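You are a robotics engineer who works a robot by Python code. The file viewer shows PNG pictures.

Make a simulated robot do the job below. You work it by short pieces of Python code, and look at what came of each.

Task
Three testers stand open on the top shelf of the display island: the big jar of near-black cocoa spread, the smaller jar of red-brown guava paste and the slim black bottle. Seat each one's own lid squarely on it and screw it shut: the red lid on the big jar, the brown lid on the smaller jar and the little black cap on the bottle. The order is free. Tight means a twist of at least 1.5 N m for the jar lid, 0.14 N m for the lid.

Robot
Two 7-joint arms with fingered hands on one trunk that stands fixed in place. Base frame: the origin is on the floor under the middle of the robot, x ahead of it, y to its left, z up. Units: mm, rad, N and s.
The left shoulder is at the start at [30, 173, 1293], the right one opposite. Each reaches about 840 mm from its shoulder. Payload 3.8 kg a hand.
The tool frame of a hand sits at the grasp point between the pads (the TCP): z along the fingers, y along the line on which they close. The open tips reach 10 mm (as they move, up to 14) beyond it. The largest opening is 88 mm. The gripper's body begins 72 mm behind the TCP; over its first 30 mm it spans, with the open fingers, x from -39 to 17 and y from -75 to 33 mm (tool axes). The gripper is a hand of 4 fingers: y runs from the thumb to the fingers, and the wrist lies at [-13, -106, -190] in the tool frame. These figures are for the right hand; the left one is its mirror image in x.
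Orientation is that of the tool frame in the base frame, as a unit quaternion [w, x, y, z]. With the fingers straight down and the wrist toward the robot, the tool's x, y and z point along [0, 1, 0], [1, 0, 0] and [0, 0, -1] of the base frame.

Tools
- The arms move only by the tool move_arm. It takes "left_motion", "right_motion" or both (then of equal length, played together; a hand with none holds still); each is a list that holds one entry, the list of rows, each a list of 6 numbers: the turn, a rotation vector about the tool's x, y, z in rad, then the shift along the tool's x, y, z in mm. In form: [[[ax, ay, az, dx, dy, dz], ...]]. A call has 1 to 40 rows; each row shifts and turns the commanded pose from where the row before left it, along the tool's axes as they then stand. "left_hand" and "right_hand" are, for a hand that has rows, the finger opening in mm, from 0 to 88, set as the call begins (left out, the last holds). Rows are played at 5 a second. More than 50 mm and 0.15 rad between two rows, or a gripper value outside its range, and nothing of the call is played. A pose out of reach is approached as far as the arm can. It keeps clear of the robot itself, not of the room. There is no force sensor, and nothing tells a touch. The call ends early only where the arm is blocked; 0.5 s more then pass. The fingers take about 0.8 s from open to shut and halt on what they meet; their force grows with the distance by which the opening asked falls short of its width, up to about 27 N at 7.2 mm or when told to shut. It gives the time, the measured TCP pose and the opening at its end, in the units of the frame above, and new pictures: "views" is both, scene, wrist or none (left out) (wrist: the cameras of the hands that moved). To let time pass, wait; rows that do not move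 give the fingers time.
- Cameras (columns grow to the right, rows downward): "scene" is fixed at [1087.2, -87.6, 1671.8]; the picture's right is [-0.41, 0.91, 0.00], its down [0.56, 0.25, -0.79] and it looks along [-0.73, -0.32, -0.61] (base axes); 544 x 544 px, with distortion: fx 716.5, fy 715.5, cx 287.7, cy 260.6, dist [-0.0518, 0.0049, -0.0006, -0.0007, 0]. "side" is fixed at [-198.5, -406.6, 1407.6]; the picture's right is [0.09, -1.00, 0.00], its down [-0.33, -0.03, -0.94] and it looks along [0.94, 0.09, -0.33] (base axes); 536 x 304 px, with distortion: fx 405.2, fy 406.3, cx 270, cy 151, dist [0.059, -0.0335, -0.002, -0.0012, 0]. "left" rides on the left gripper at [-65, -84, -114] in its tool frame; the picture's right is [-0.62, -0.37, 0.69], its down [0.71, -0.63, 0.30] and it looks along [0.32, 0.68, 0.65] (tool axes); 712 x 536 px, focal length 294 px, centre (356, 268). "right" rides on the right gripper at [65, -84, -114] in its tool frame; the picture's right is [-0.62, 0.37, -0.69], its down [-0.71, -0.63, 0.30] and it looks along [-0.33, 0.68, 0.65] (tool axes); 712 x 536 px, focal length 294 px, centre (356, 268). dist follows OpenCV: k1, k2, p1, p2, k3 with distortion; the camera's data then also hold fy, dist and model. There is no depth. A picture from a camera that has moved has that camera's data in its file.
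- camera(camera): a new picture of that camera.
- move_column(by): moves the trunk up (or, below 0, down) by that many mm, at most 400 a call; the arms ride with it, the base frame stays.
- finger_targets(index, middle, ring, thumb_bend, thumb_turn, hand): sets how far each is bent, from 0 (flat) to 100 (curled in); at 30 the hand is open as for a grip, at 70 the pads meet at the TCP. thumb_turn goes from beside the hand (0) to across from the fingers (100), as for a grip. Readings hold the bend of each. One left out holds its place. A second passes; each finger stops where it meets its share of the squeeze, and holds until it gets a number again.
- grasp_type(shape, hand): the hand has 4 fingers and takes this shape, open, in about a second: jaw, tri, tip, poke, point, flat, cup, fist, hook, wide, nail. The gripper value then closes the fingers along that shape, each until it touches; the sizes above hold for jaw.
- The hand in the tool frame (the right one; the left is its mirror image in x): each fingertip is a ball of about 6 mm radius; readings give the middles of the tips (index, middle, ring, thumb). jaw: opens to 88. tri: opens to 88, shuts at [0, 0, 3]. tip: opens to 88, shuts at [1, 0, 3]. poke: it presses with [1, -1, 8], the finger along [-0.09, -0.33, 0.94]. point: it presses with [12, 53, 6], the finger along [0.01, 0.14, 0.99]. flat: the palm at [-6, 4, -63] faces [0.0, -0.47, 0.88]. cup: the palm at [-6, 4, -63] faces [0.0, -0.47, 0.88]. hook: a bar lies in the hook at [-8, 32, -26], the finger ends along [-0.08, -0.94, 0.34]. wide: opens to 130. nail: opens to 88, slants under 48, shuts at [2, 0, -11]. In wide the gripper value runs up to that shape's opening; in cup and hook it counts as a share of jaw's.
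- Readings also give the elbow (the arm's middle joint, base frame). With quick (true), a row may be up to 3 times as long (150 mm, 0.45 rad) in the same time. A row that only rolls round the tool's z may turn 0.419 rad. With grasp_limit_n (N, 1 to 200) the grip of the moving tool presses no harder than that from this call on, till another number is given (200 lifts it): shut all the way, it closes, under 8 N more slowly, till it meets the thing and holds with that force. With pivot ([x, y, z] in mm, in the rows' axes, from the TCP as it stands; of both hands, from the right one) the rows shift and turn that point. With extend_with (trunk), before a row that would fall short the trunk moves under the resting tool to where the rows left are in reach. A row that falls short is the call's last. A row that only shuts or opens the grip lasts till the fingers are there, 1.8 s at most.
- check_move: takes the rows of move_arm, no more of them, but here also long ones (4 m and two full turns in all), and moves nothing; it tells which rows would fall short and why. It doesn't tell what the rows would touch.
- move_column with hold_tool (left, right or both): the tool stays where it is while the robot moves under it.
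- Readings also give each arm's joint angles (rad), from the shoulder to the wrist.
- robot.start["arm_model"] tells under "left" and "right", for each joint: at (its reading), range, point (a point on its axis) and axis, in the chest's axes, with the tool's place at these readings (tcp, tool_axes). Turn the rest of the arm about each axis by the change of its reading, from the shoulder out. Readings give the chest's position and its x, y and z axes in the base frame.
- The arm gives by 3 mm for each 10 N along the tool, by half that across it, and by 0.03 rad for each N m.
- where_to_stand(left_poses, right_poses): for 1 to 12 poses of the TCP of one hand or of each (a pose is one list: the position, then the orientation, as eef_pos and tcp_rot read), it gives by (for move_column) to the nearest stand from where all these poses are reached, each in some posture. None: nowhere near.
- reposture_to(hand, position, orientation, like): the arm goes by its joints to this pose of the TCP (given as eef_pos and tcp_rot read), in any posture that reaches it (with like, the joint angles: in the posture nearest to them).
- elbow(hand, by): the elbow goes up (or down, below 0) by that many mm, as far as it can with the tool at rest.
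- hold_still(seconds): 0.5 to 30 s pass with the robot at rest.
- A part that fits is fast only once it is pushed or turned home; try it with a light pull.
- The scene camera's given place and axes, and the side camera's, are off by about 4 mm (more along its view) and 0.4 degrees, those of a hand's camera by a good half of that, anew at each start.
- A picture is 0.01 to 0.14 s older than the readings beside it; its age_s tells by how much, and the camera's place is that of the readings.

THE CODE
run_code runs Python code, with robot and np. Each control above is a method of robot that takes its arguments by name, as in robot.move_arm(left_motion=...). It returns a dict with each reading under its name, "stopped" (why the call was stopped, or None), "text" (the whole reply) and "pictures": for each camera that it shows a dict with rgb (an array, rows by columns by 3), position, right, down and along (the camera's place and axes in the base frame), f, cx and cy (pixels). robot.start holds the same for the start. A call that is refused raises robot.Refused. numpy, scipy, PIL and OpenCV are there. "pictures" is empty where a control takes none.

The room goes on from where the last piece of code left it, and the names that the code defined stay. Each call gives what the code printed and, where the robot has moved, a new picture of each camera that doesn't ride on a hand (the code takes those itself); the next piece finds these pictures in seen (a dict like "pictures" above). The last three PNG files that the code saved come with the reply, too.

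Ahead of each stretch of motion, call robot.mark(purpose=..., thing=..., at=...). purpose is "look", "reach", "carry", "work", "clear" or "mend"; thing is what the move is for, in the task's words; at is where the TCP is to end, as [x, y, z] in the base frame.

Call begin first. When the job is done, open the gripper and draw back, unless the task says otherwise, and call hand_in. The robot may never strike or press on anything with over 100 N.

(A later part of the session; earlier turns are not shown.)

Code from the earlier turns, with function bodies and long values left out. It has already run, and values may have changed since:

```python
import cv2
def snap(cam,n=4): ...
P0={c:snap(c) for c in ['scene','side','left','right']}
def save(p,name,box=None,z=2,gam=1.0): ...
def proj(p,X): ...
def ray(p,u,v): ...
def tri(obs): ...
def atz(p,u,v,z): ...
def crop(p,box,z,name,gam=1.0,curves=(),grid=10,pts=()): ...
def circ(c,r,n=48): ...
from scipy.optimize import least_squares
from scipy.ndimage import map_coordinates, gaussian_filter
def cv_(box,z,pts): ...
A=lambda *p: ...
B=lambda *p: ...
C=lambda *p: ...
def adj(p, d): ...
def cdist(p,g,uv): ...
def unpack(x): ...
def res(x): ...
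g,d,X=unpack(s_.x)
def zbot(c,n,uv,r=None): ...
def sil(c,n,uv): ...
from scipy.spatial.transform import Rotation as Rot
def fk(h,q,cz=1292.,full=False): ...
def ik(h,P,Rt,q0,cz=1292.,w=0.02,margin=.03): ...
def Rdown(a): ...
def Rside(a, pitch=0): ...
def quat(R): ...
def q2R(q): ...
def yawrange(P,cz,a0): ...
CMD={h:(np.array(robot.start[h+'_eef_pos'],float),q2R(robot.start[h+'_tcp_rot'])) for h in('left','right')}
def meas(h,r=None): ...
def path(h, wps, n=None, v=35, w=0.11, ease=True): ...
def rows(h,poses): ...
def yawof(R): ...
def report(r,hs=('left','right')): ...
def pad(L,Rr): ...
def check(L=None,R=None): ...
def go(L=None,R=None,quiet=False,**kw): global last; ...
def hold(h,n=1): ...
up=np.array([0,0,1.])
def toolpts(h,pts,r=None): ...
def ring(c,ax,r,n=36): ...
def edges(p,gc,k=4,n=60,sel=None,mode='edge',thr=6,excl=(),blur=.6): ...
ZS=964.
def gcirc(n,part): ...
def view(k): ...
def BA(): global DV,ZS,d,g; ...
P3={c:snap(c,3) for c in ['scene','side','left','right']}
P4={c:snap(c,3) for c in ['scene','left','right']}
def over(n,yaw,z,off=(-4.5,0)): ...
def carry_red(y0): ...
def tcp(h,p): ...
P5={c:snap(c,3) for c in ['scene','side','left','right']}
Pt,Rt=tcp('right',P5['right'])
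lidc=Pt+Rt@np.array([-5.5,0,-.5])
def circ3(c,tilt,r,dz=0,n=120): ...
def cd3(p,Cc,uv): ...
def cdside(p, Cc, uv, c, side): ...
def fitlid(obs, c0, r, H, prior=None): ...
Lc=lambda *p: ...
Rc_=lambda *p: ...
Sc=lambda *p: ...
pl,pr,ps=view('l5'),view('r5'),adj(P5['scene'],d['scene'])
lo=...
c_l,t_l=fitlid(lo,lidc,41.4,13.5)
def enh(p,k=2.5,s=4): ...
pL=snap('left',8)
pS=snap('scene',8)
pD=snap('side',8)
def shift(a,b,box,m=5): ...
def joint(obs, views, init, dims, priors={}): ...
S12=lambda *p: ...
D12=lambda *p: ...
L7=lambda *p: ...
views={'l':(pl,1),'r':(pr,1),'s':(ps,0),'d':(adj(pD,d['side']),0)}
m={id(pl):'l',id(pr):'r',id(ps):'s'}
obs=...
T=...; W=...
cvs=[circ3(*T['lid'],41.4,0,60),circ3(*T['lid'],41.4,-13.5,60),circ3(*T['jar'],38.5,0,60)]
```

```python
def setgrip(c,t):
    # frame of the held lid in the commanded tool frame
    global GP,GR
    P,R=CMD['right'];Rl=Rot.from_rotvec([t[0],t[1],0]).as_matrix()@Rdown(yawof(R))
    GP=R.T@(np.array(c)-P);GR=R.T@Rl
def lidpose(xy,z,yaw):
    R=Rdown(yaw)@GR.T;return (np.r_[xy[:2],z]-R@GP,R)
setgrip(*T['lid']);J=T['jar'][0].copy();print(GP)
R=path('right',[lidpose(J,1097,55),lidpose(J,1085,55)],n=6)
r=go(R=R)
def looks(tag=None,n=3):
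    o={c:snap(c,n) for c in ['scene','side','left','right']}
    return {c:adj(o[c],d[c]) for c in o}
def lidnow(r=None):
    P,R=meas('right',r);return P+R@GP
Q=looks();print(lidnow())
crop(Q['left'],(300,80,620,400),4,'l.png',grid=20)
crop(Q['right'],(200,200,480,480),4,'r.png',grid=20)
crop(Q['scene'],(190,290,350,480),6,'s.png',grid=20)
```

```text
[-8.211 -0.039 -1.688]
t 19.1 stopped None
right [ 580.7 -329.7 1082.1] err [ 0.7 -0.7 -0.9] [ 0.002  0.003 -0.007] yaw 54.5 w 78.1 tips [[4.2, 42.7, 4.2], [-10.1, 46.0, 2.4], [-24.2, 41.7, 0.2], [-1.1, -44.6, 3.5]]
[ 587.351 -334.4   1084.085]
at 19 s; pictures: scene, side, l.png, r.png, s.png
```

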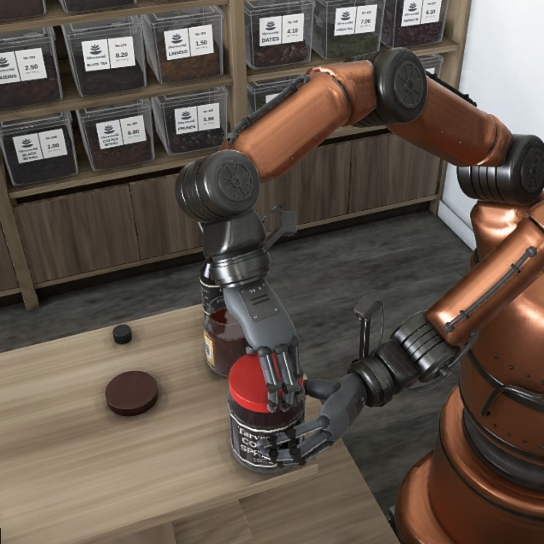

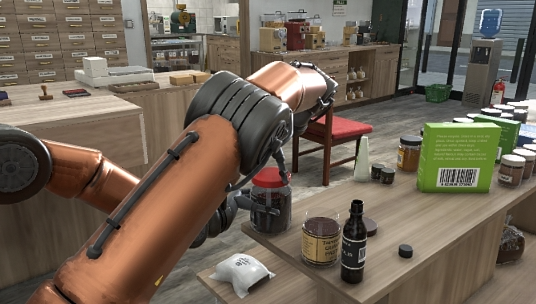

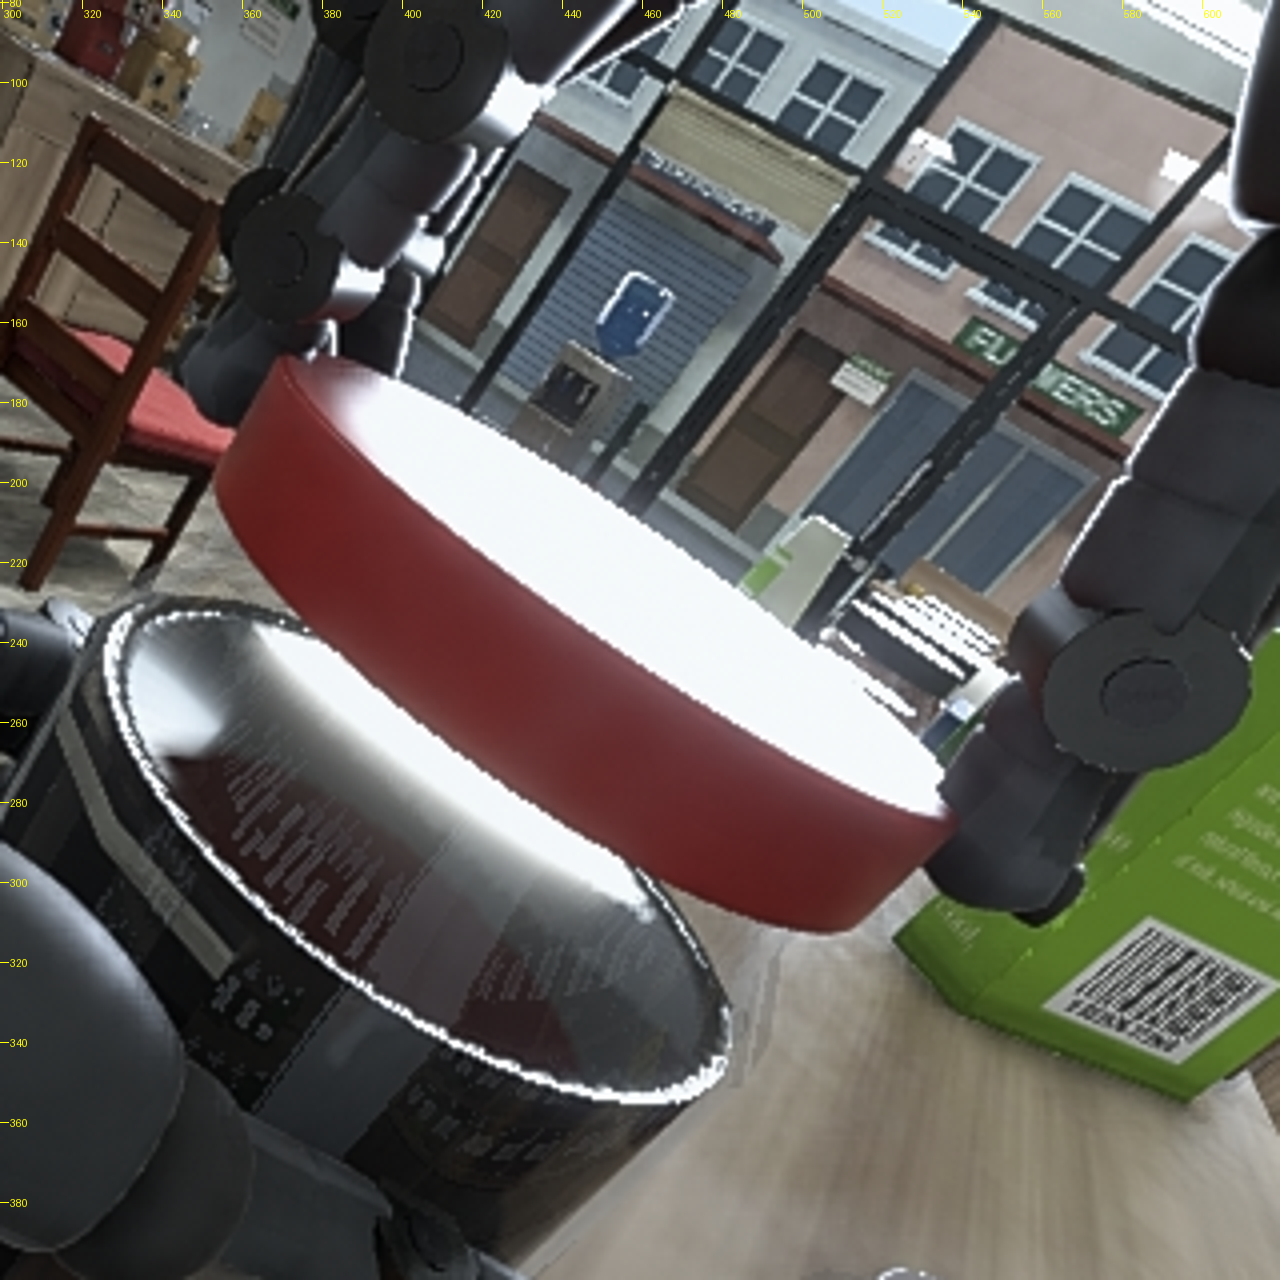

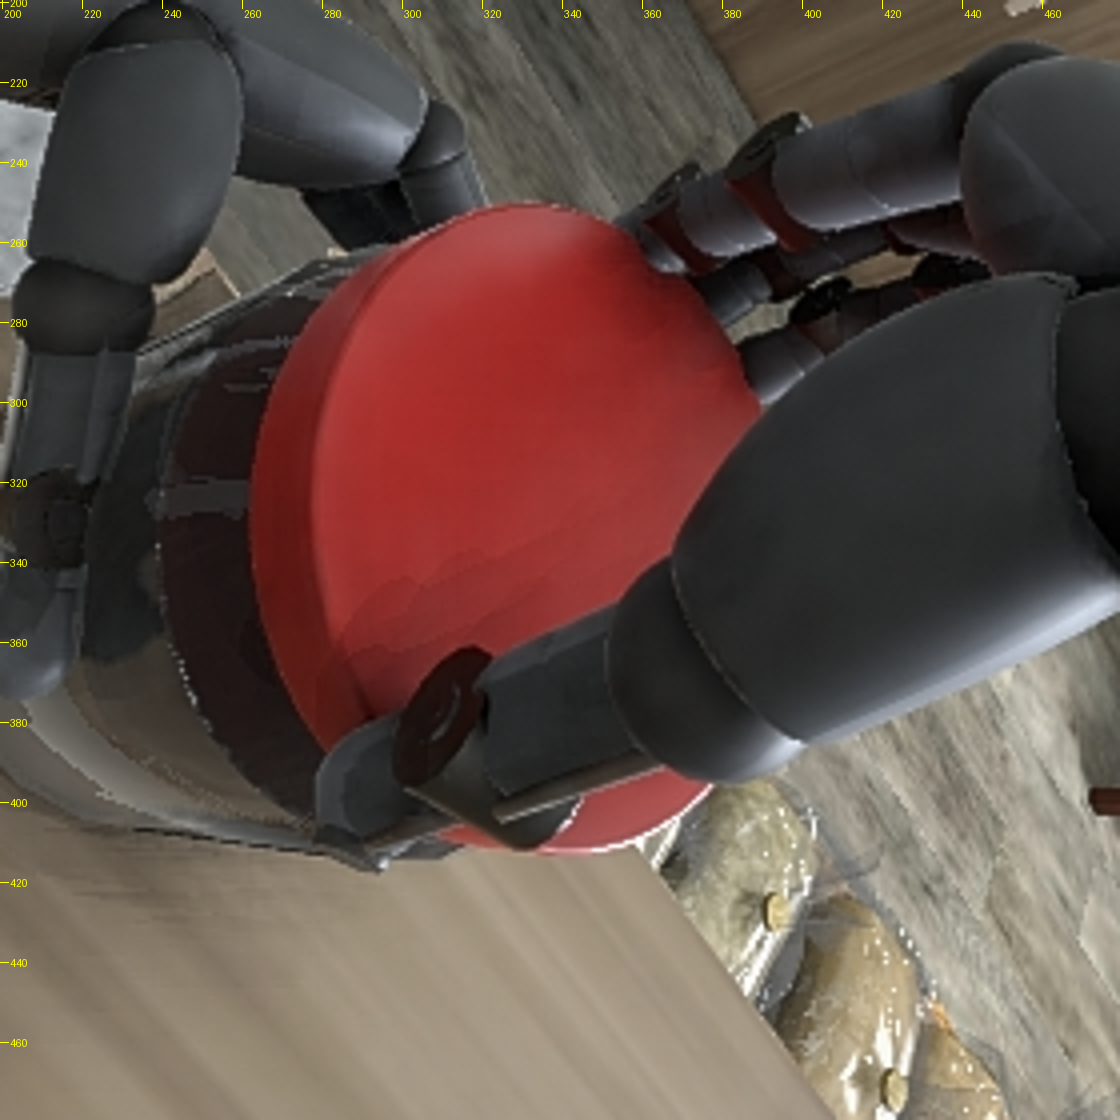

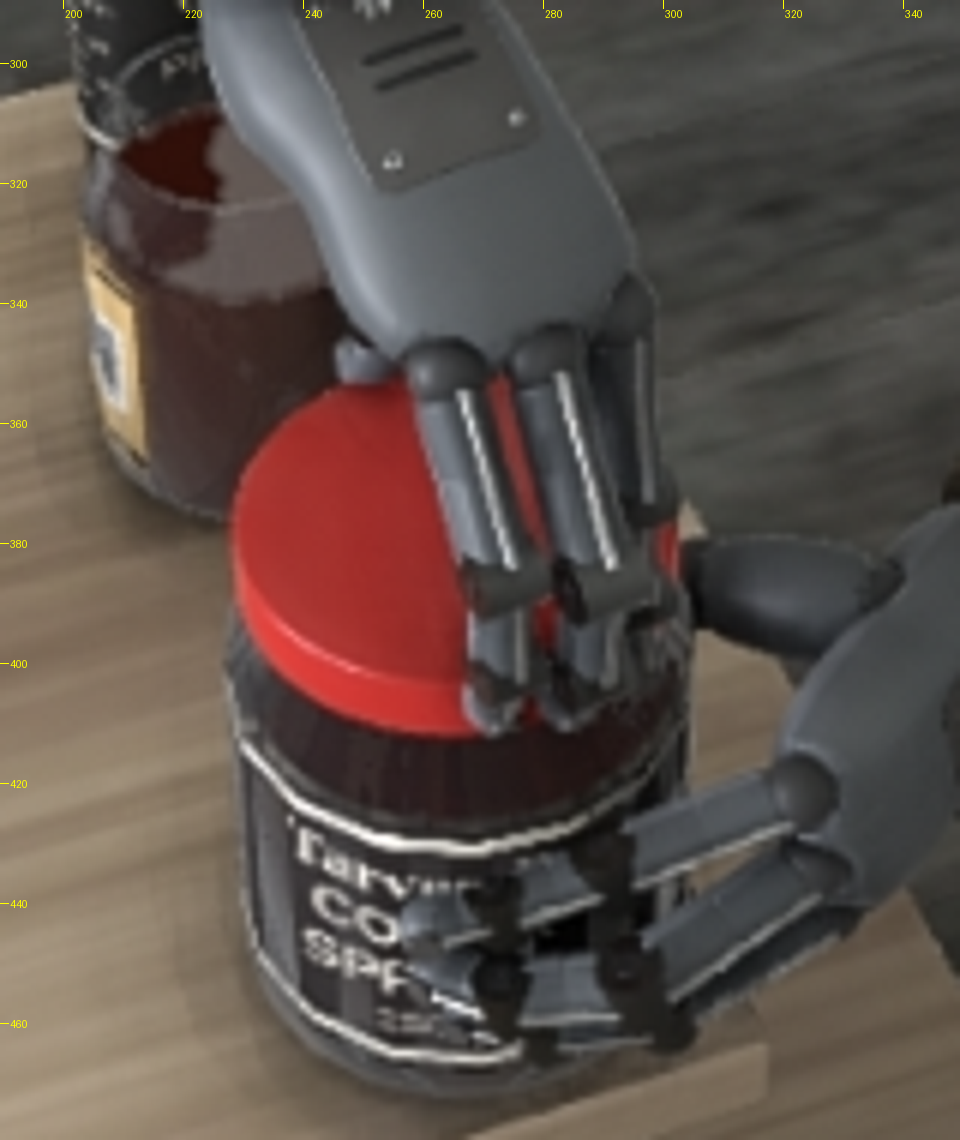

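```python
def edges3(p,c,t,r,dz,side,k=3,n=48,thr=8,ok=None):
    C=circ3(c,t,r,dz,n);uv=proj(p,C);uv2=proj(p,circ3(c,t,r*1.01,dz,n))
    tt=np.roll(uv,-1,0)-np.roll(uv,1,0);nr=np.c_[tt[:,1],-tt[:,0]];nr/=np.linalg.norm(nr,axis=1)[:,None]
    nn=C-C.mean(0);f=(nn*(p['position']-C)).sum(1)/np.linalg.norm(nn,axis=1)/np.linalg.norm(p['position']-C,axis=1)
    mid=proj(p,circ3(c,t,r*.9,dz+(-2 if dz==0 else 2),n))
    im=gaussian_filter(p['rgb'].astype(float),(.6,.6,0));s=np.arange(-k-1,k+1.01,.1);out=[]
    for i in range(n):
        if side=='near' and f[i]<.1:continue
        if side=='far' and f[i]>0:continue
        q=uv[i]+s[:,None]*nr[i];v=np.array([map_coordinates(im[...,c_],[q[:,1],q[:,0]],order=1) for c_ in range(3)]).T
        gd=gaussian_filter(np.linalg.norm(v[10:]-v[:-10],axis=1),3);j=np.argmax(gd)
        if gd[j]<thr or j<2 or j>len(gd)-3:continue
        e=uv[i]+s[5:-5][j]*nr[i]
        if ok is not None:
            cols=[np.array([map_coordinates(im[...,c_],[[w[1]],[w[0]]],order=1)[0] for c_ in range(3)]) for w in(e+2*nr[i],e-2*nr[i])]
            if not(ok(cols[0]) or ok(cols[1])):continue
        out.append(e)
    return np.array(out).reshape(-1,2)
isred=lambda c:c[0]>1.7*c[1] and c[0]>75
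def repic(p,new): q=dict(p);q['rgb']=new['rgb'];return q
def tracklid(Q,c,t,r,H,ok,pl_,ks=(3,1.5),show=True,boxes=None):
    views={'l':(repic(pl_,Q['left']),0),'s':(Q['scene'],0),'d':(Q['side'],0),'r':(Q['right'],1)};W={k:views[k][0] for k in views}
    for k0 in ks:
        obs=[]
        for k,kk,s in(('l',2*k0,1.),('s',k0*.7,.5),('d',k0*.5,.5),('r',1.5*k0,.8)):
            for dz,sd in((0,'far'),(0,'near'),(-H,'near')):
                obs.append((k,'lid',dz,r,sd,edges3(W[k],c,t,r,dz,sd,kk,ok=ok),s))
        import io,contextlib
        b=io.StringIO()
        with contextlib.redirect_stdout(b): T_,W=joint(obs,views,{'lid':c},None)
        c,t=T_['lid']
    print(b.getvalue().strip())
    return c,t,W
PL=W['l']
c,t,W_=tracklid(Q,lidnow(),[0,0],41.4,13.5,isred,PL)
cvs=[circ3(c,t,41.4,0,60),circ3(c,t,41.4,-13.5,60),circ3(*T['jar'],38.5,0,60)]
crop(W_['l'],(300,120,580,380),4,'l.png',curves=cvs,grid=20)
```

```text
lid [ 586.6 -334.1 1082.8] tilt [ 0.3 -0.1]
view offsets [ 1.6 -0.8  0.   0.3  0.7 -0.2] res 1.8 0.56
at 19 s; pictures: l.png
```

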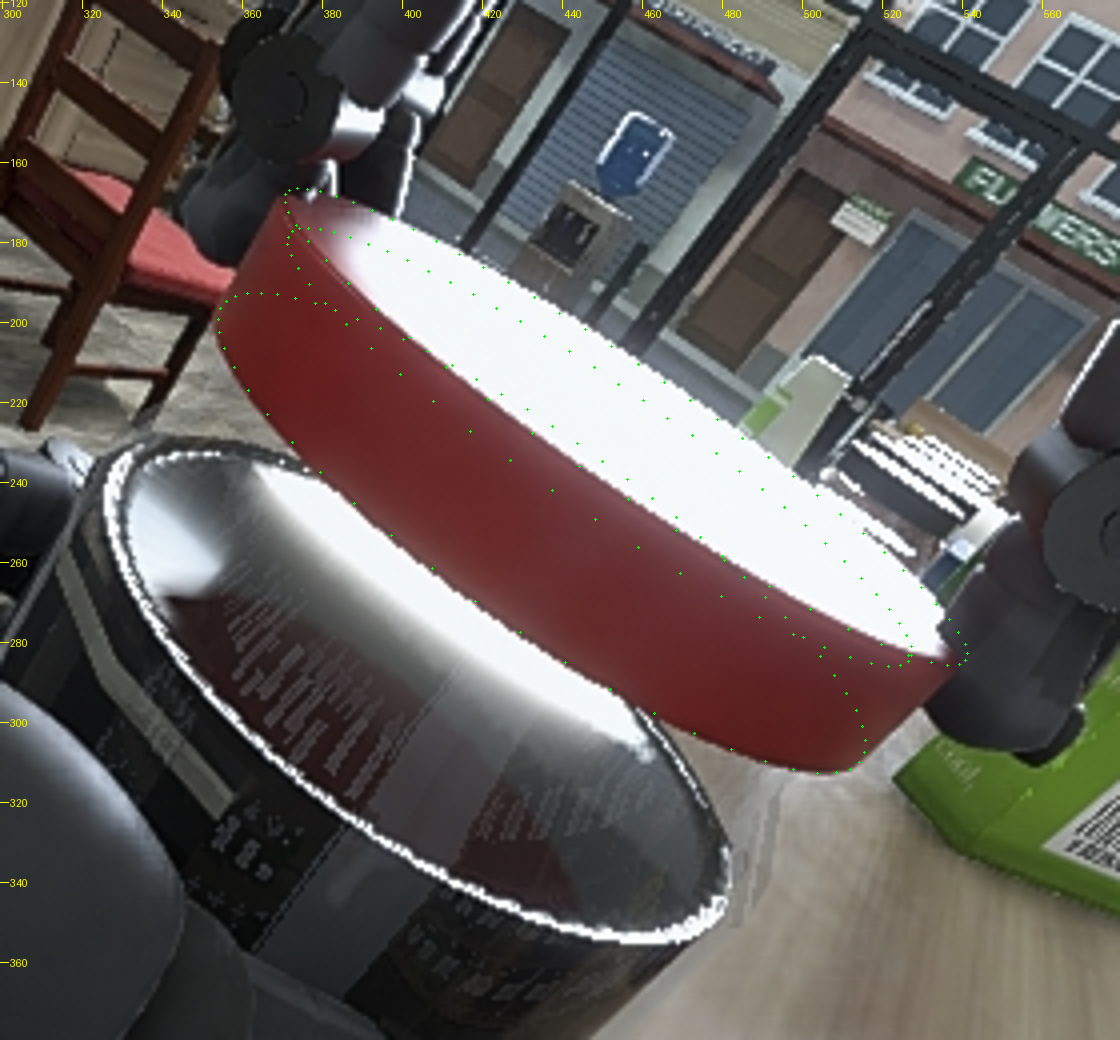

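```python
P,R=CMD['right'];GP=np.array([-6.9,.2,GP[2]]);AX=(P+R@GP)[:2].copy();print(AX)
def stroke(y0,y1,z0,z1,step=8.):
    n=int(np.ceil(abs(y1-y0)/step*1.1));k=np.minimum(1,np.minimum(np.arange(n)+1,n-np.arange(n))/2.) if n>3 else np.ones(n);t=np.cumsum(k)/k.sum()
    return [lidpose(AX,z0+(z1-z0)*s,y0+(y1-y0)*s) for s in t]
R=[lidpose(AX,1083.5,55),lidpose(AX,1082.5,55)]+stroke(55,-110,1082.5,1081.5)
txt=robot.check_move(right_motion=[rows('right',R)])['text'];print(txt[:200])
if txt.startswith('every'):
    robot.mark(purpose='work',thing='red lid',at=[float(x) for x in R[-1][0]])
    r=go(R=R);report(r,['left'])
    Q=looks();c,t,W_=tracklid(Q,c,[0,0],41.4,13.5,isred,PL)
    print('jar',shift(pS,Q['scene'],(232,420,258,445)),shift(pL,Q['left'],(320,270,370,330)))
    cvs=[circ3(c,t,41.4,0,60),circ3(c,t,41.4,-13.5,60)]
    crop(W_['l'],(300,120,580,380),4,'l.png',curves=cvs,grid=20)
    crop(W_['r'],(200,200,480,480),4,'r.png',curves=cvs,grid=20)
```

```text
[ 585.779 -332.675]
every row is in reach
right fingertips at the last pose, as now bent (base frame): [[582.0, -377.0, 1074.0], [568.0, -374.0, 1076.0], [556.0, -367.0, 1079.0], [607.0, -293.0, 1078.0]]
t 24.6 stopped None
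right [ 590.4 -341.6 1095.1] err [-1.9 -6.8 15.6] [-0.04  -0.006  0.022] yaw -108.8 w 24.1 tips [[5.1, 10.7, 1.6], [-5.9, 25.0, 3.1], [-21.0, 31.3, -0.8], [2.3, 5.6, -8.1]]
t 24.6 stopped None
left [ 578.6 -328.7 1012.1] err [-8.1  4.9 -3.9] [ 0.011 -0.003 -0.017] yaw 19.0 w 82.2 tips [[-4.9, 38.1, 5.9], [9.2, 40.4, 3.4], [23.5, 41.1, -0.7], [15.2, -54.0, -4.2]]
lid [ 584.4 -332.8 1084.4] tilt [ 1.8 -1.2]
view offsets [ 0. -0.  0.  0.  0. -0.] res 1.4 0.36
jar (array([5. , 3.5]), 0.14) (array([-5.,  5.]), 0.29)
at 25 s; pictures: scene, side, l.png, r.png
```

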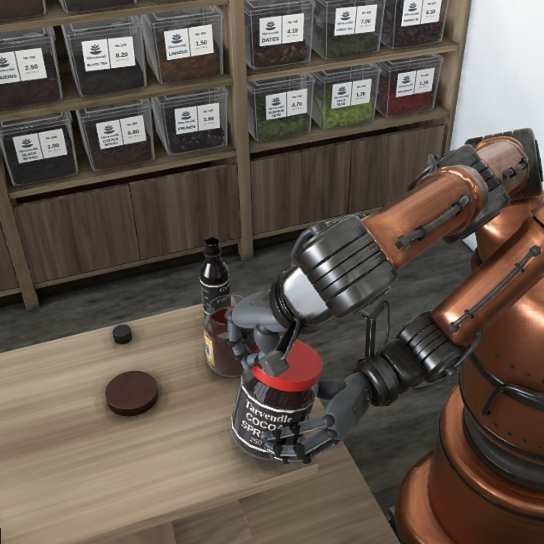

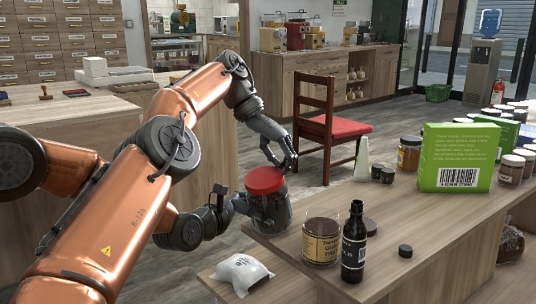

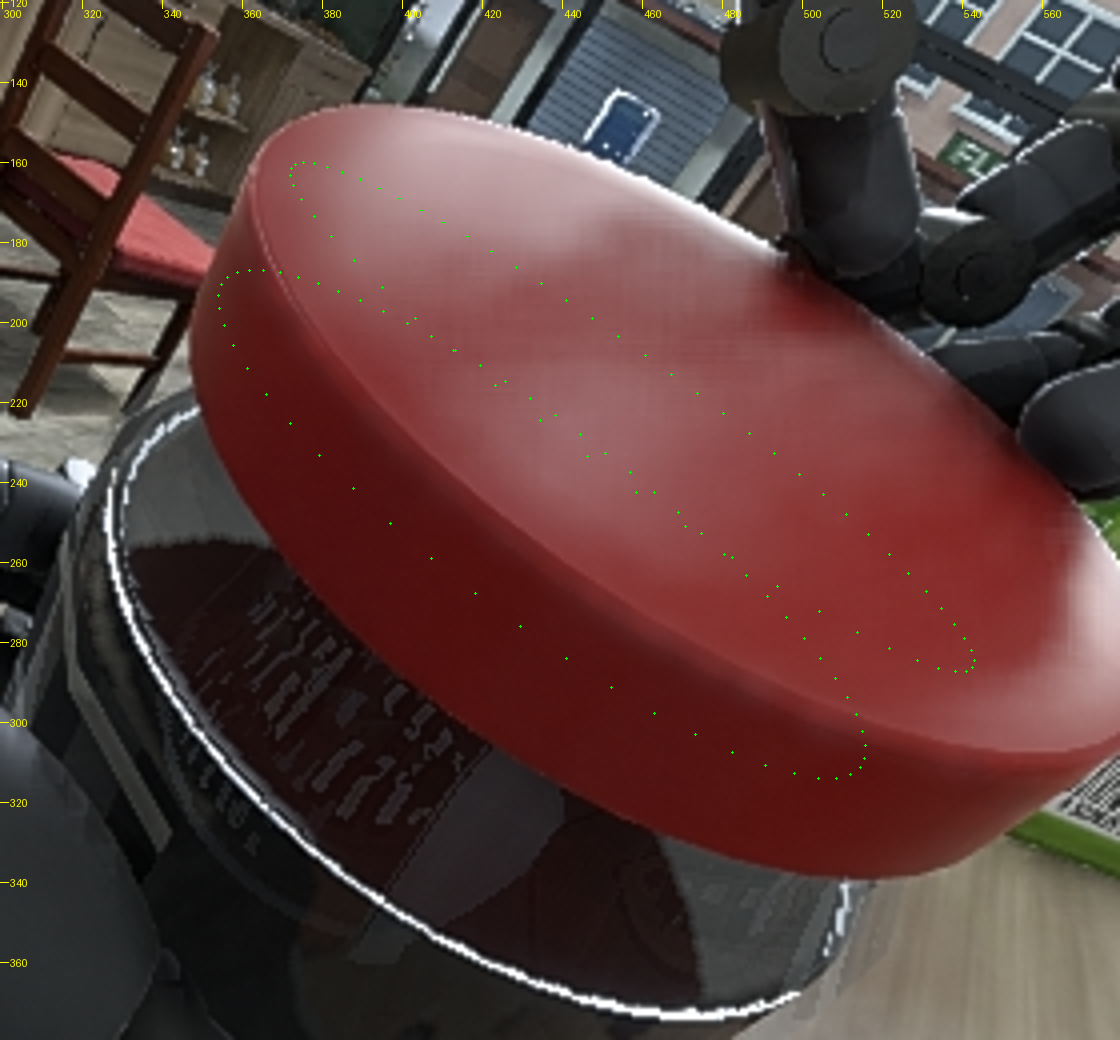

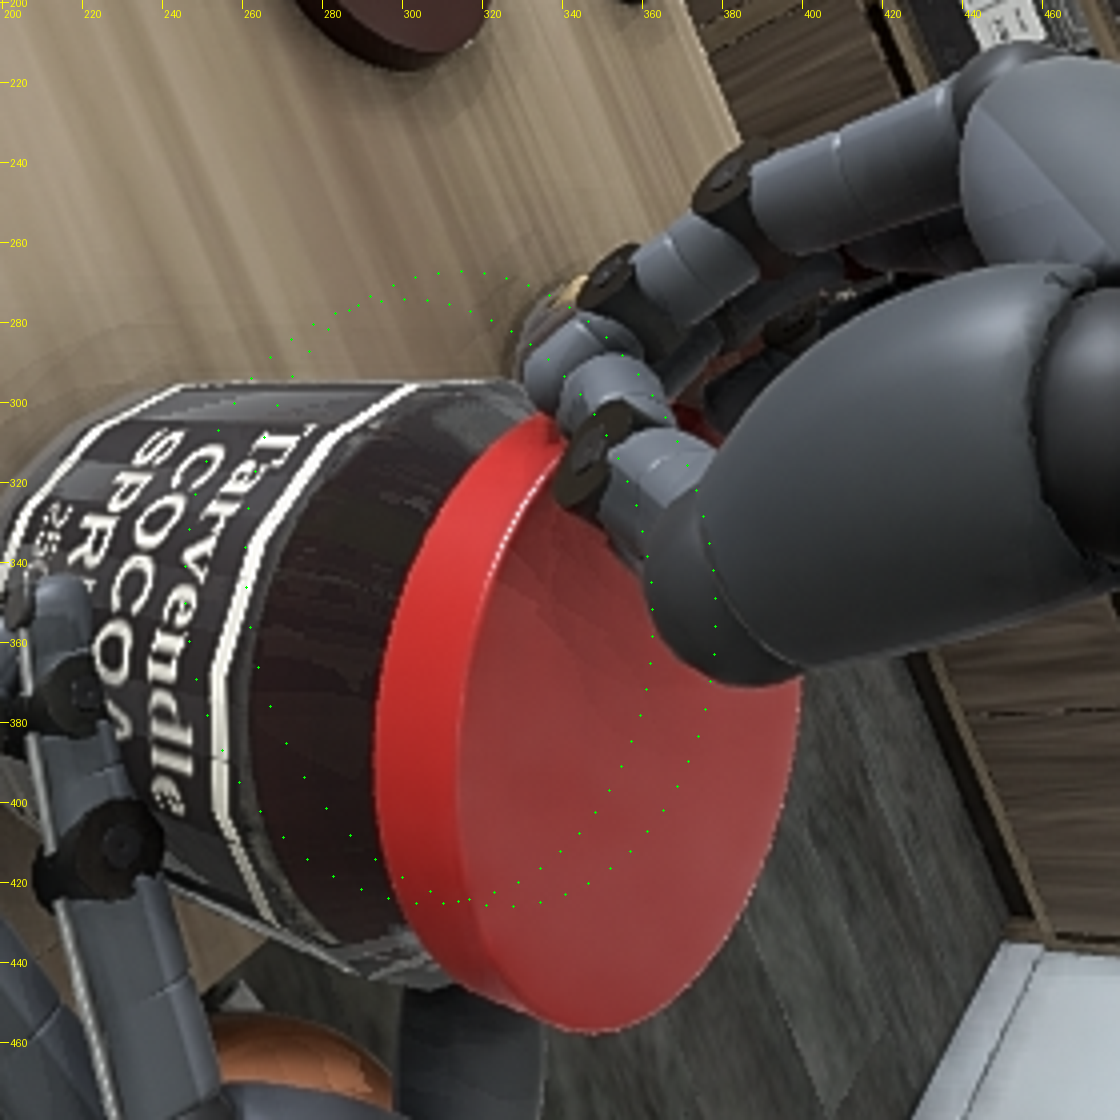

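```python
L4=lambda *p:cv_((300,120),4,p)
crop(Q['left'],(0,0,712,536),2,'l.png',grid=50,pts=np.r_[toolpts('left',r['left_fingertips']),toolpts('right',r['right_fingertips'])])
crop(Q['scene'],(200,280,400,490),6,'s.png',grid=20,pts=np.r_[toolpts('left',r['left_fingertips']),toolpts('right',r['right_fingertips'])])
crop(Q['side'],(190,110,330,250),8,'d.png',grid=20,pts=np.r_[toolpts('left',r['left_fingertips']),toolpts('right',r['right_fingertips'])])
print(r['text']);print(tcp('left',snap('left',1)),tcp('right',snap('right',1)))
```

```text
time: 24.6
left_eef_pos: [578.6, -328.7, 1012.1]
left_tcp_rot: [0.522, 0.448, 0.625, -0.369]
left_grip_width: 82.2
left_shape: wide
left_bend: [38.0, 39.0, 39.0, 30.0, 100.0]
left_fingertips: [[-4.9, 38.1, 5.9], [9.2, 40.4, 3.4], [23.5, 41.1, -0.7], [15.2, -54.0, -4.2]]
left_joint angles: [-0.775, 1.286, -0.148, 1.325, 0.255, -0.689, 1.161]
left_elbow: [261.7, -14.6, 1222.5]
right_eef_pos: [590.4, -341.6, 1095.1]
right_tcp_rot: [-0.001, 0.986, -0.163, -0.01]
right_grip_width: 24.1
right_shape: wide
right_bend: [69.0, 53.0, 49.0, 84.0, 100.0]
right_fingertips: [[5.1, 10.7, 1.6], [-5.9, 25.0, 3.1], [-21.0, 31.3, -0.8], [2.3, 5.6, -8.1]]
right_joint angles: [-0.168, 1.157, -1.107, 0.354, -0.007, 1.782, 1.534]
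right_elbow: [333.1, -194.4, 1210.6]
right joints allow a turn about the tool's z of: [0.0, -2.967]
trunk travel left (down, up): [-100.0, 490.0]
chest position: [-2.2, 1.3, 1092.2]
chest axes: [[1.0, -0.0001, 0.0023], [0.0001, 1.0, -0.0008], [-0.0023, 0.0008, 1.0]]
(array([ 578.413, -328.039, 1013.746]), array([[-0.056,  0.945,  0.322],
       [ 0.174,  0.327, -0.929],
       [-0.983,  0.004, -0.182]])) (array([ 590.557, -340.745, 1096.473]), array([[ 0.946, -0.323, -0.022],
       [-0.323, -0.947,  0.004],
       [-0.022,  0.003, -1.   ]]))
at 25 s; pictures: l.png, s.png, d.png
```

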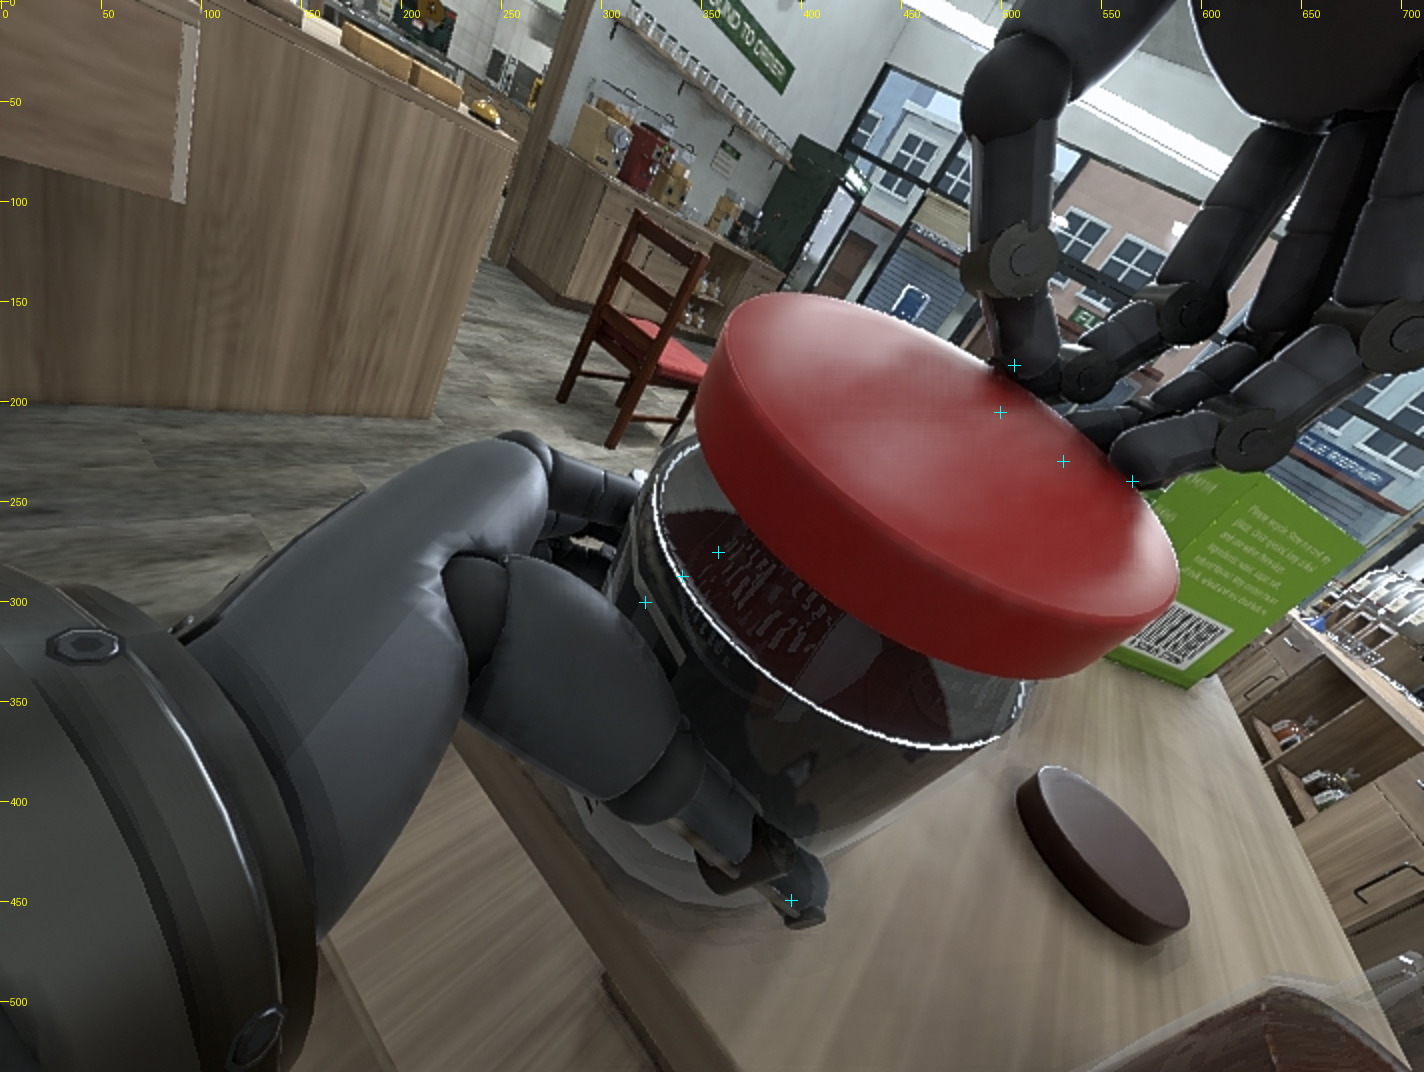

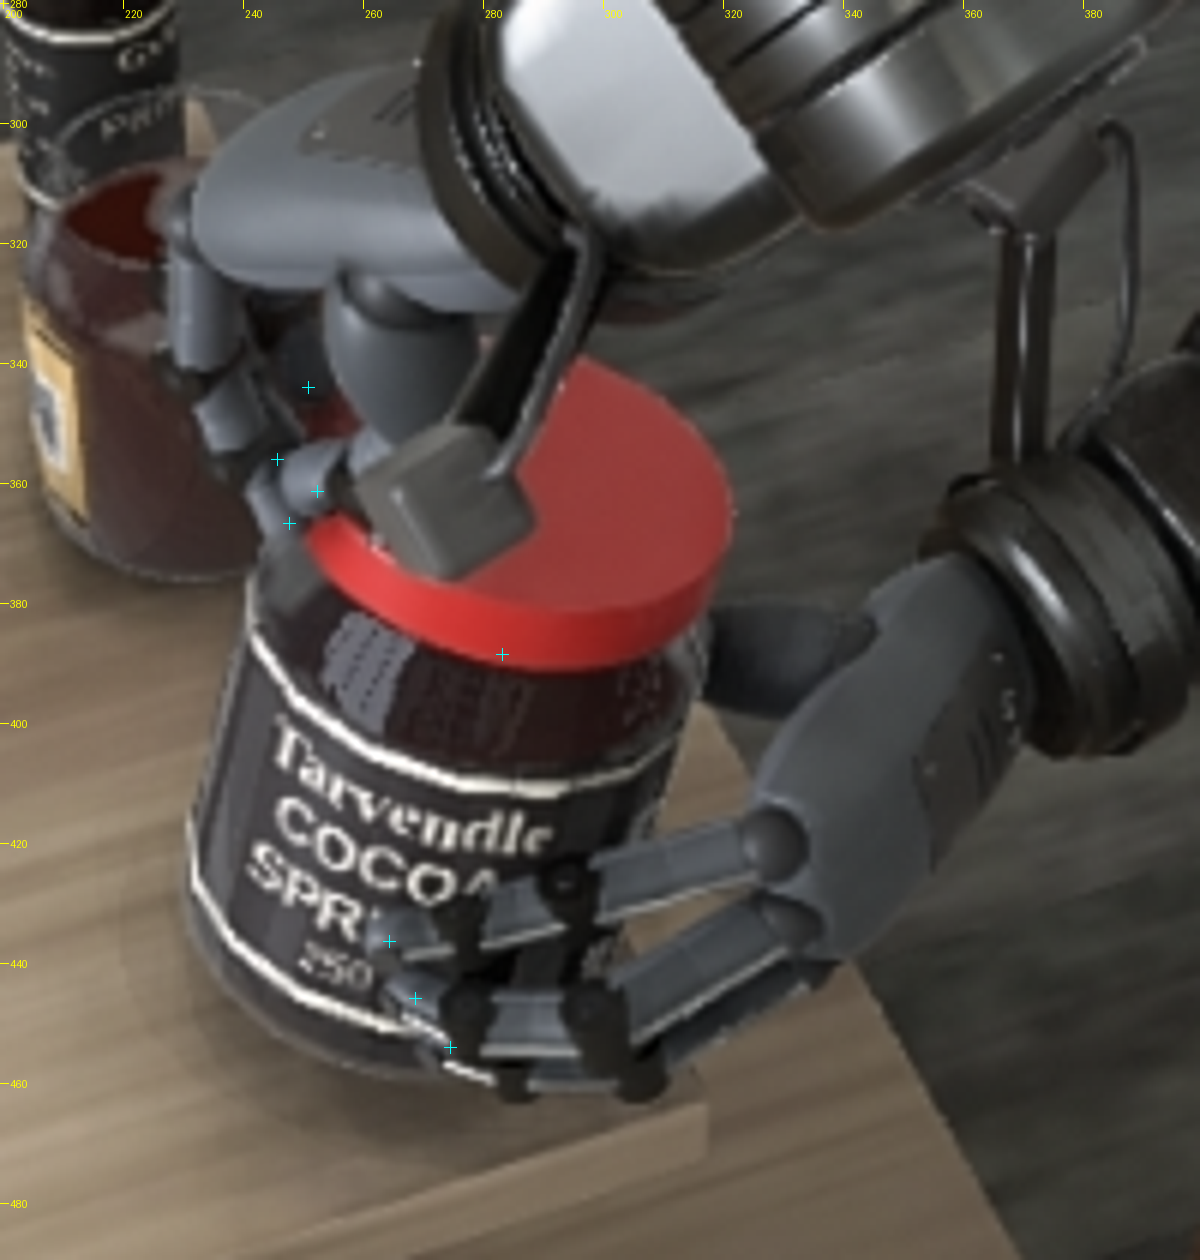

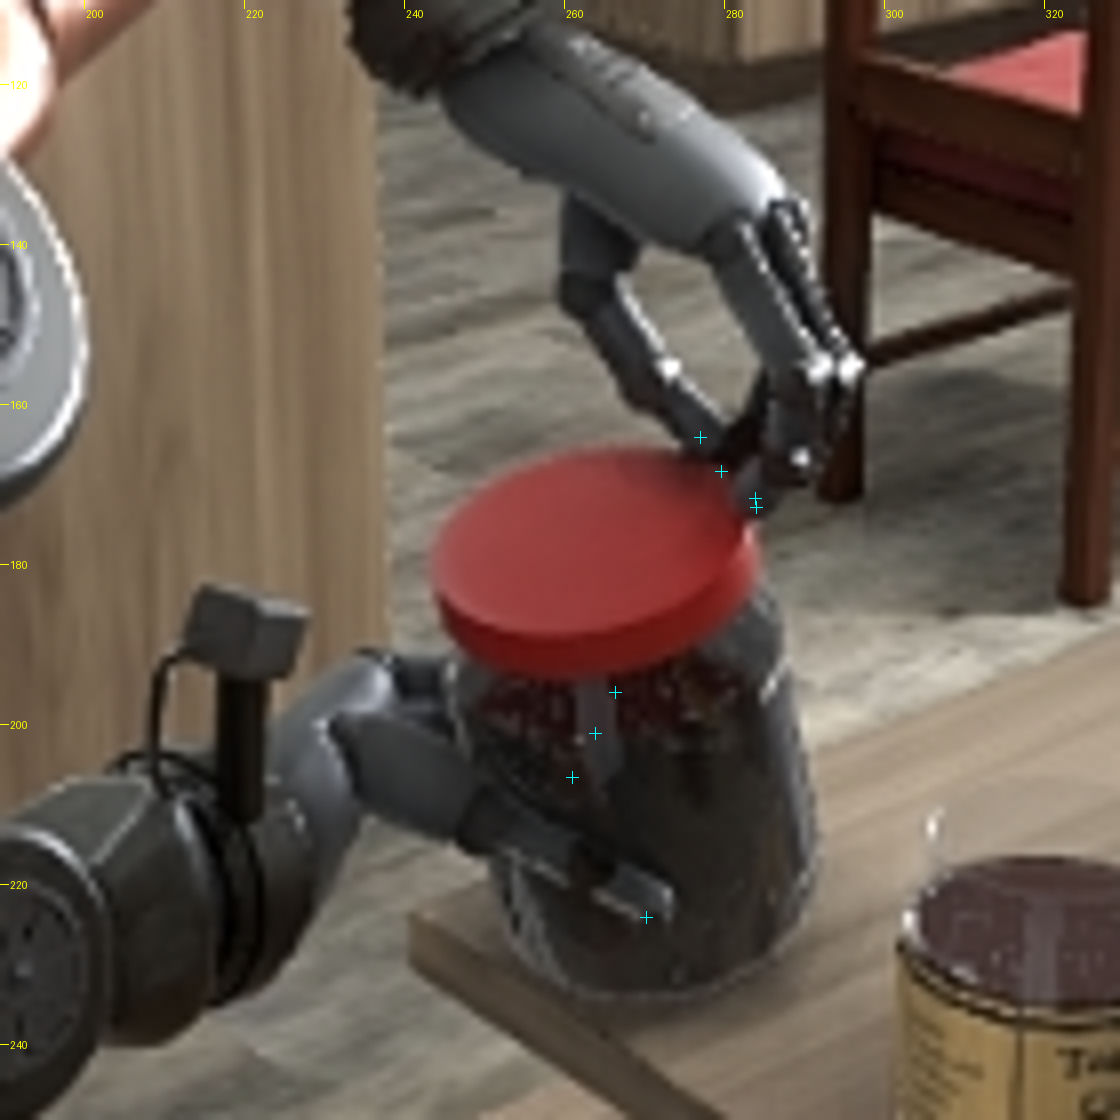

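```python
L2_=lambda *p:cv_((0,0),2,p);S6=lambda *p:cv_((200,280),6,p);D8=lambda *p:cv_((190,110),8,p)
views={'l':(Q['left'],1),'r':(Q['right'],1),'s':(Q['scene'],0),'d':(Q['side'],0)}
obs=[('l','lid',0,41.4,None,np.r_[L4((380,104),(560,143),(770,243),(930,357),(1080,497),(252,200),(330,365),(550,560),(800,700),(1030,755)),L2_((1179,572))],1.),
('l','lid',-13.5,41.4,'near',L4((190,350),(290,570),(490,745),(700,850),(870,880)),1.),
('r','lid',0,41.4,None,Rc_((800,700),(755,890),(595,1032),(457,800),(490,580),(550,465)),1.),
('r','lid',-13.5,41.4,'near',Rc_((375,750),(420,545),(515,425),(410,920)),1.),
('s','lid',0,41.4,None,S6((585,355),(680,410),(734,515),(680,585),(570,612),(450,590)),.5),
('s','lid',-13.5,41.4,'near',S6((320,568),(430,640),(570,672),(680,640)),.5),
('d','lid',0,41.4,None,D8((430,570),(500,478),(630,444),(560,636),(690,600)),.5),
('d','lid',-13.5,41.4,'near',D8((480,665),(570,682),(700,645)),.5),
('l','brown',0,33.6,None,edges(Q['left'],g['brown'],4),.5)]
Tm,Wm=joint(obs,views,{'lid':[560,-320,1090],'brown':g['brown'][:3]},None,{'brown':(g['brown'][:3],.3,.002)})
cm,tm=Tm['lid'];Rm=Rot.from_rotvec([*tm,0]).as_matrix();HJ=1082.3-ZS
base=cm-Rm[:,2]*HJ;print('axis',Rm[:,2],'base',base,'lowest',circ3(cm,tm,42,-HJ)[:,2].min(),circ3(cm,tm,42,-HJ)[circ3(cm,tm,42,-HJ)[:,2].argmin()])
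for h in('right','left'):
    Tp=toolpts(h,r[h+'_fingertips']);q=(Tp-cm)@Rm;print(h,Tp.round(1),'\n rad',np.hypot(q[:,0],q[:,1]).round(1),'h',q[:,2].round(1),'ang',np.degrees(np.arctan2(q[:,1],q[:,0])).round())
cvs=[circ3(cm,tm,41.4,0,60),circ3(cm,tm,41.4,-13.5,60),circ3(cm,tm,43,-HJ,60),circ3(cm,tm,45,-34,60)]
crop(Wm['s'],(200,280,400,490),6,'s.png',grid=20,curves=cvs);crop(Wm['d'],(190,110,330,250),8,'d.png',grid=20,curves=cvs)
```

```text
lid [ 556.4 -321.5 1088. ] tilt [ -8.5 -12. ]
brown [ 587.6 -528.9  975. ] tilt [0.1 0. ]
view offsets [ 0.4  1.3  1.1 -0.2 -0.4  0.5  0.5  1.   0.7 -0.1  0.1  0.1] res 4.4 0.52
axis [-0.208  0.147  0.967] base [ 581.528 -339.315  971.06 ] lowest 960.3674794778499 [ 548.679 -315.428  960.367]
right [[ 591.8 -353.4 1093.4]
 [ 576.7 -363.4 1092.2]
 [ 560.5 -364.5 1096.4]
 [ 590.9 -347.7 1103.2]] 
 rad [47.4 46.2 43.9 45.8] h [-6.7 -6.3  1.   3.7] ang [-42. -64. -83. -37.]
left [[ 616.8 -322.6 1016.1]
 [ 617.4 -317.1 1002.7]
 [ 616.  -310.5  989.4]
 [ 525.4 -339.8  997.6]] 
 rad [45.3 45.7 46.2 49.7] h [ -82.2  -94.5 -106.1  -83.6] ang [  13.   23.   35. -174.]
at 25 s; pictures: s.png, d.png
```

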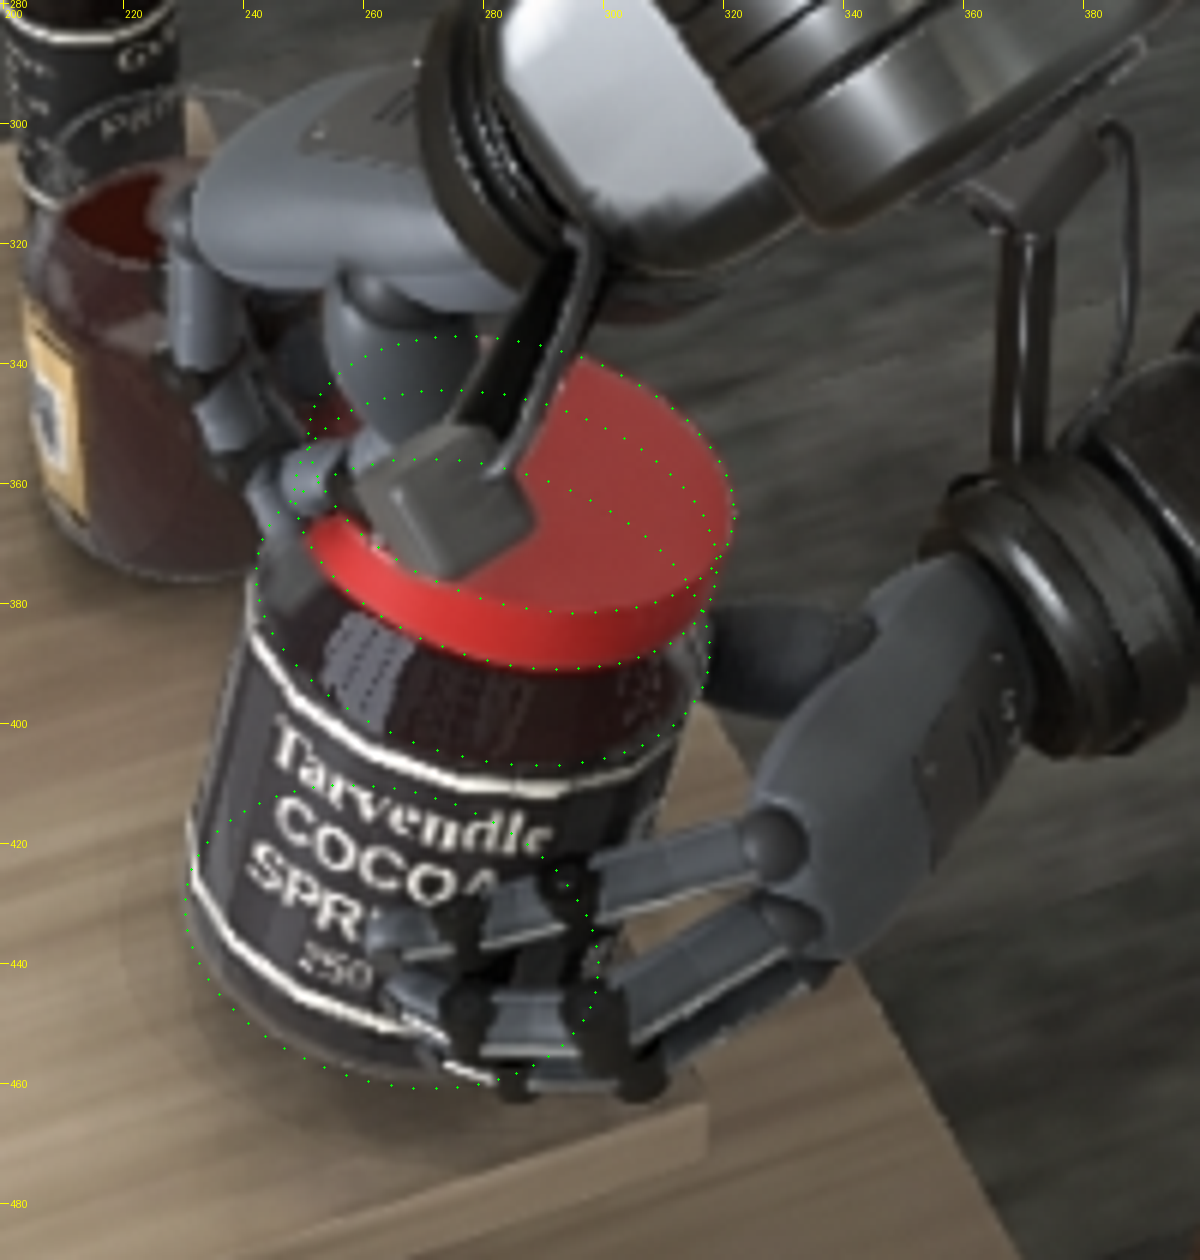

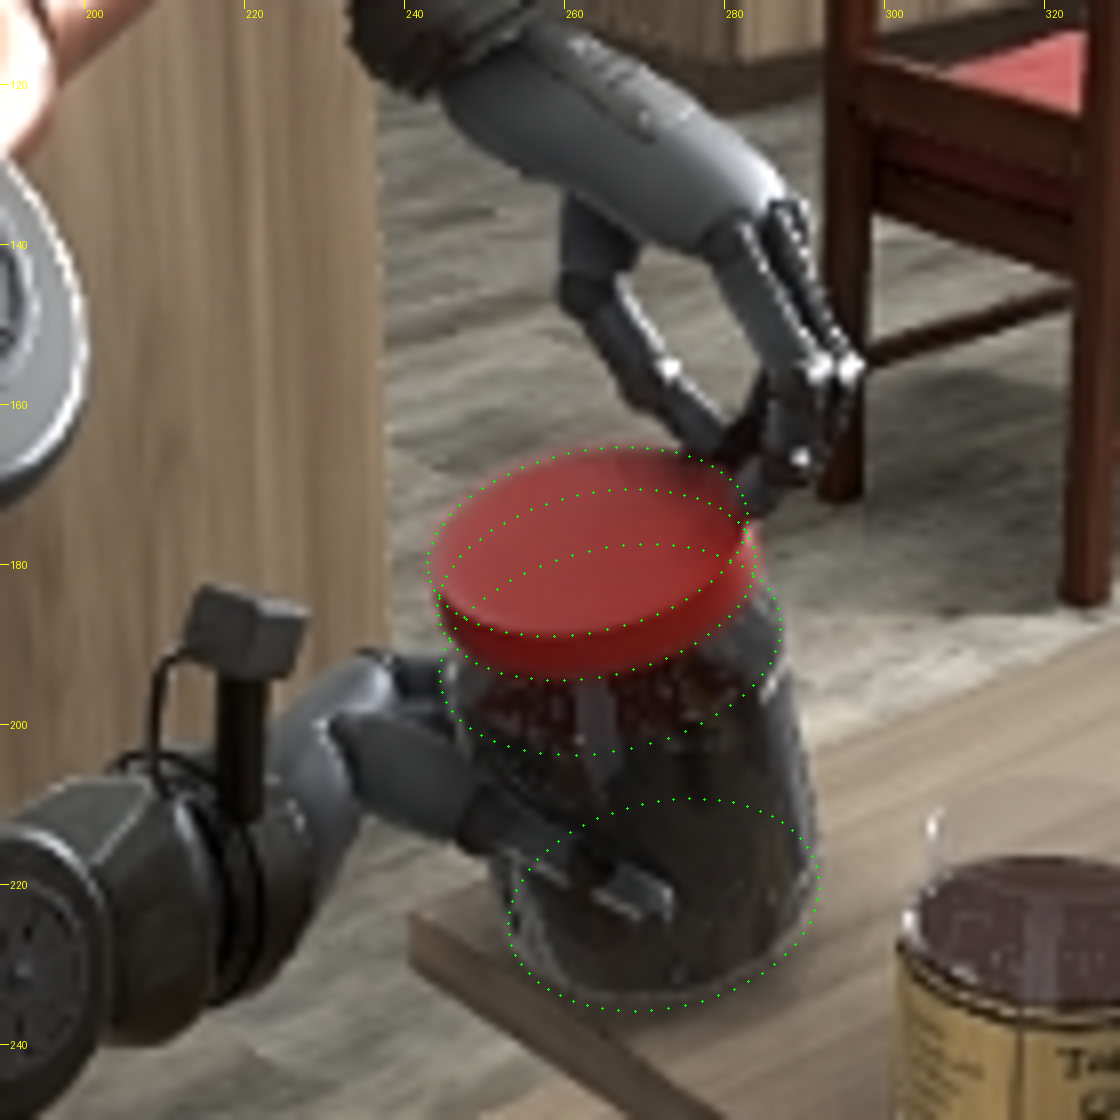

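```python
P,R=CMD['right'];hd=np.array([np.cos(np.radians(-35)),np.sin(np.radians(-35)),0])
def back(s,dz,dy): return (P+hd*s+dz*up,Rot.from_rotvec([0,0,np.radians(dy)]).as_matrix()@R)
Rall=path('right',[back(14,7,12),back(36,9,30)],n=14)
txt=robot.check_move(right_motion=[rows('right',Rall)])['text'];print(txt[:250])
if txt.startswith('every'):
    Rs=path('right',[back(14,7,12)],n=8)
    robot.mark(purpose='mend',thing='big jar of cocoa spread',at=[float(x) for x in Rall[-1][0]])
    r=go(R=Rs);report(r,['left'])
    Q=looks(n=2)
    crop(Q['left'],(200,0,712,500),2,'l.png',grid=50)
    crop(Q['scene'],(200,280,400,490),5,'s.png',grid=20)
```

```text
every row is in reach
right fingertips at the last pose, as now bent (base frame): [[629.0, -366.0, 1087.0], [620.0, -382.0, 1085.0], [607.0, -390.0, 1089.0], [626.0, -362.0, 1096.0]]
t 26.7 stopped None
right [ 603.6 -347.7 1092.5] err [-0.2 -4.9  6. ] [-0.019  0.002  0.002] yaw -97.9 w 20.8 tips [[5.8, 10.2, 0.8], [-7.2, 19.3, 2.1], [-21.7, 23.0, -2.0], [2.7, 4.9, -6.0]]
t 26.7 stopped None
left [ 585.5 -330.2 1011.4] err [-1.2  3.4 -4.6] [ 0.008 -0.    -0.008] yaw 19.5 w 85.4 tips [[-4.7, 45.0, 3.8], [8.5, 44.5, 3.2], [23.8, 42.2, -0.1], [10.8, -55.0, -2.8]]
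at 28 s; pictures: scene, side, l.png, s.png
```

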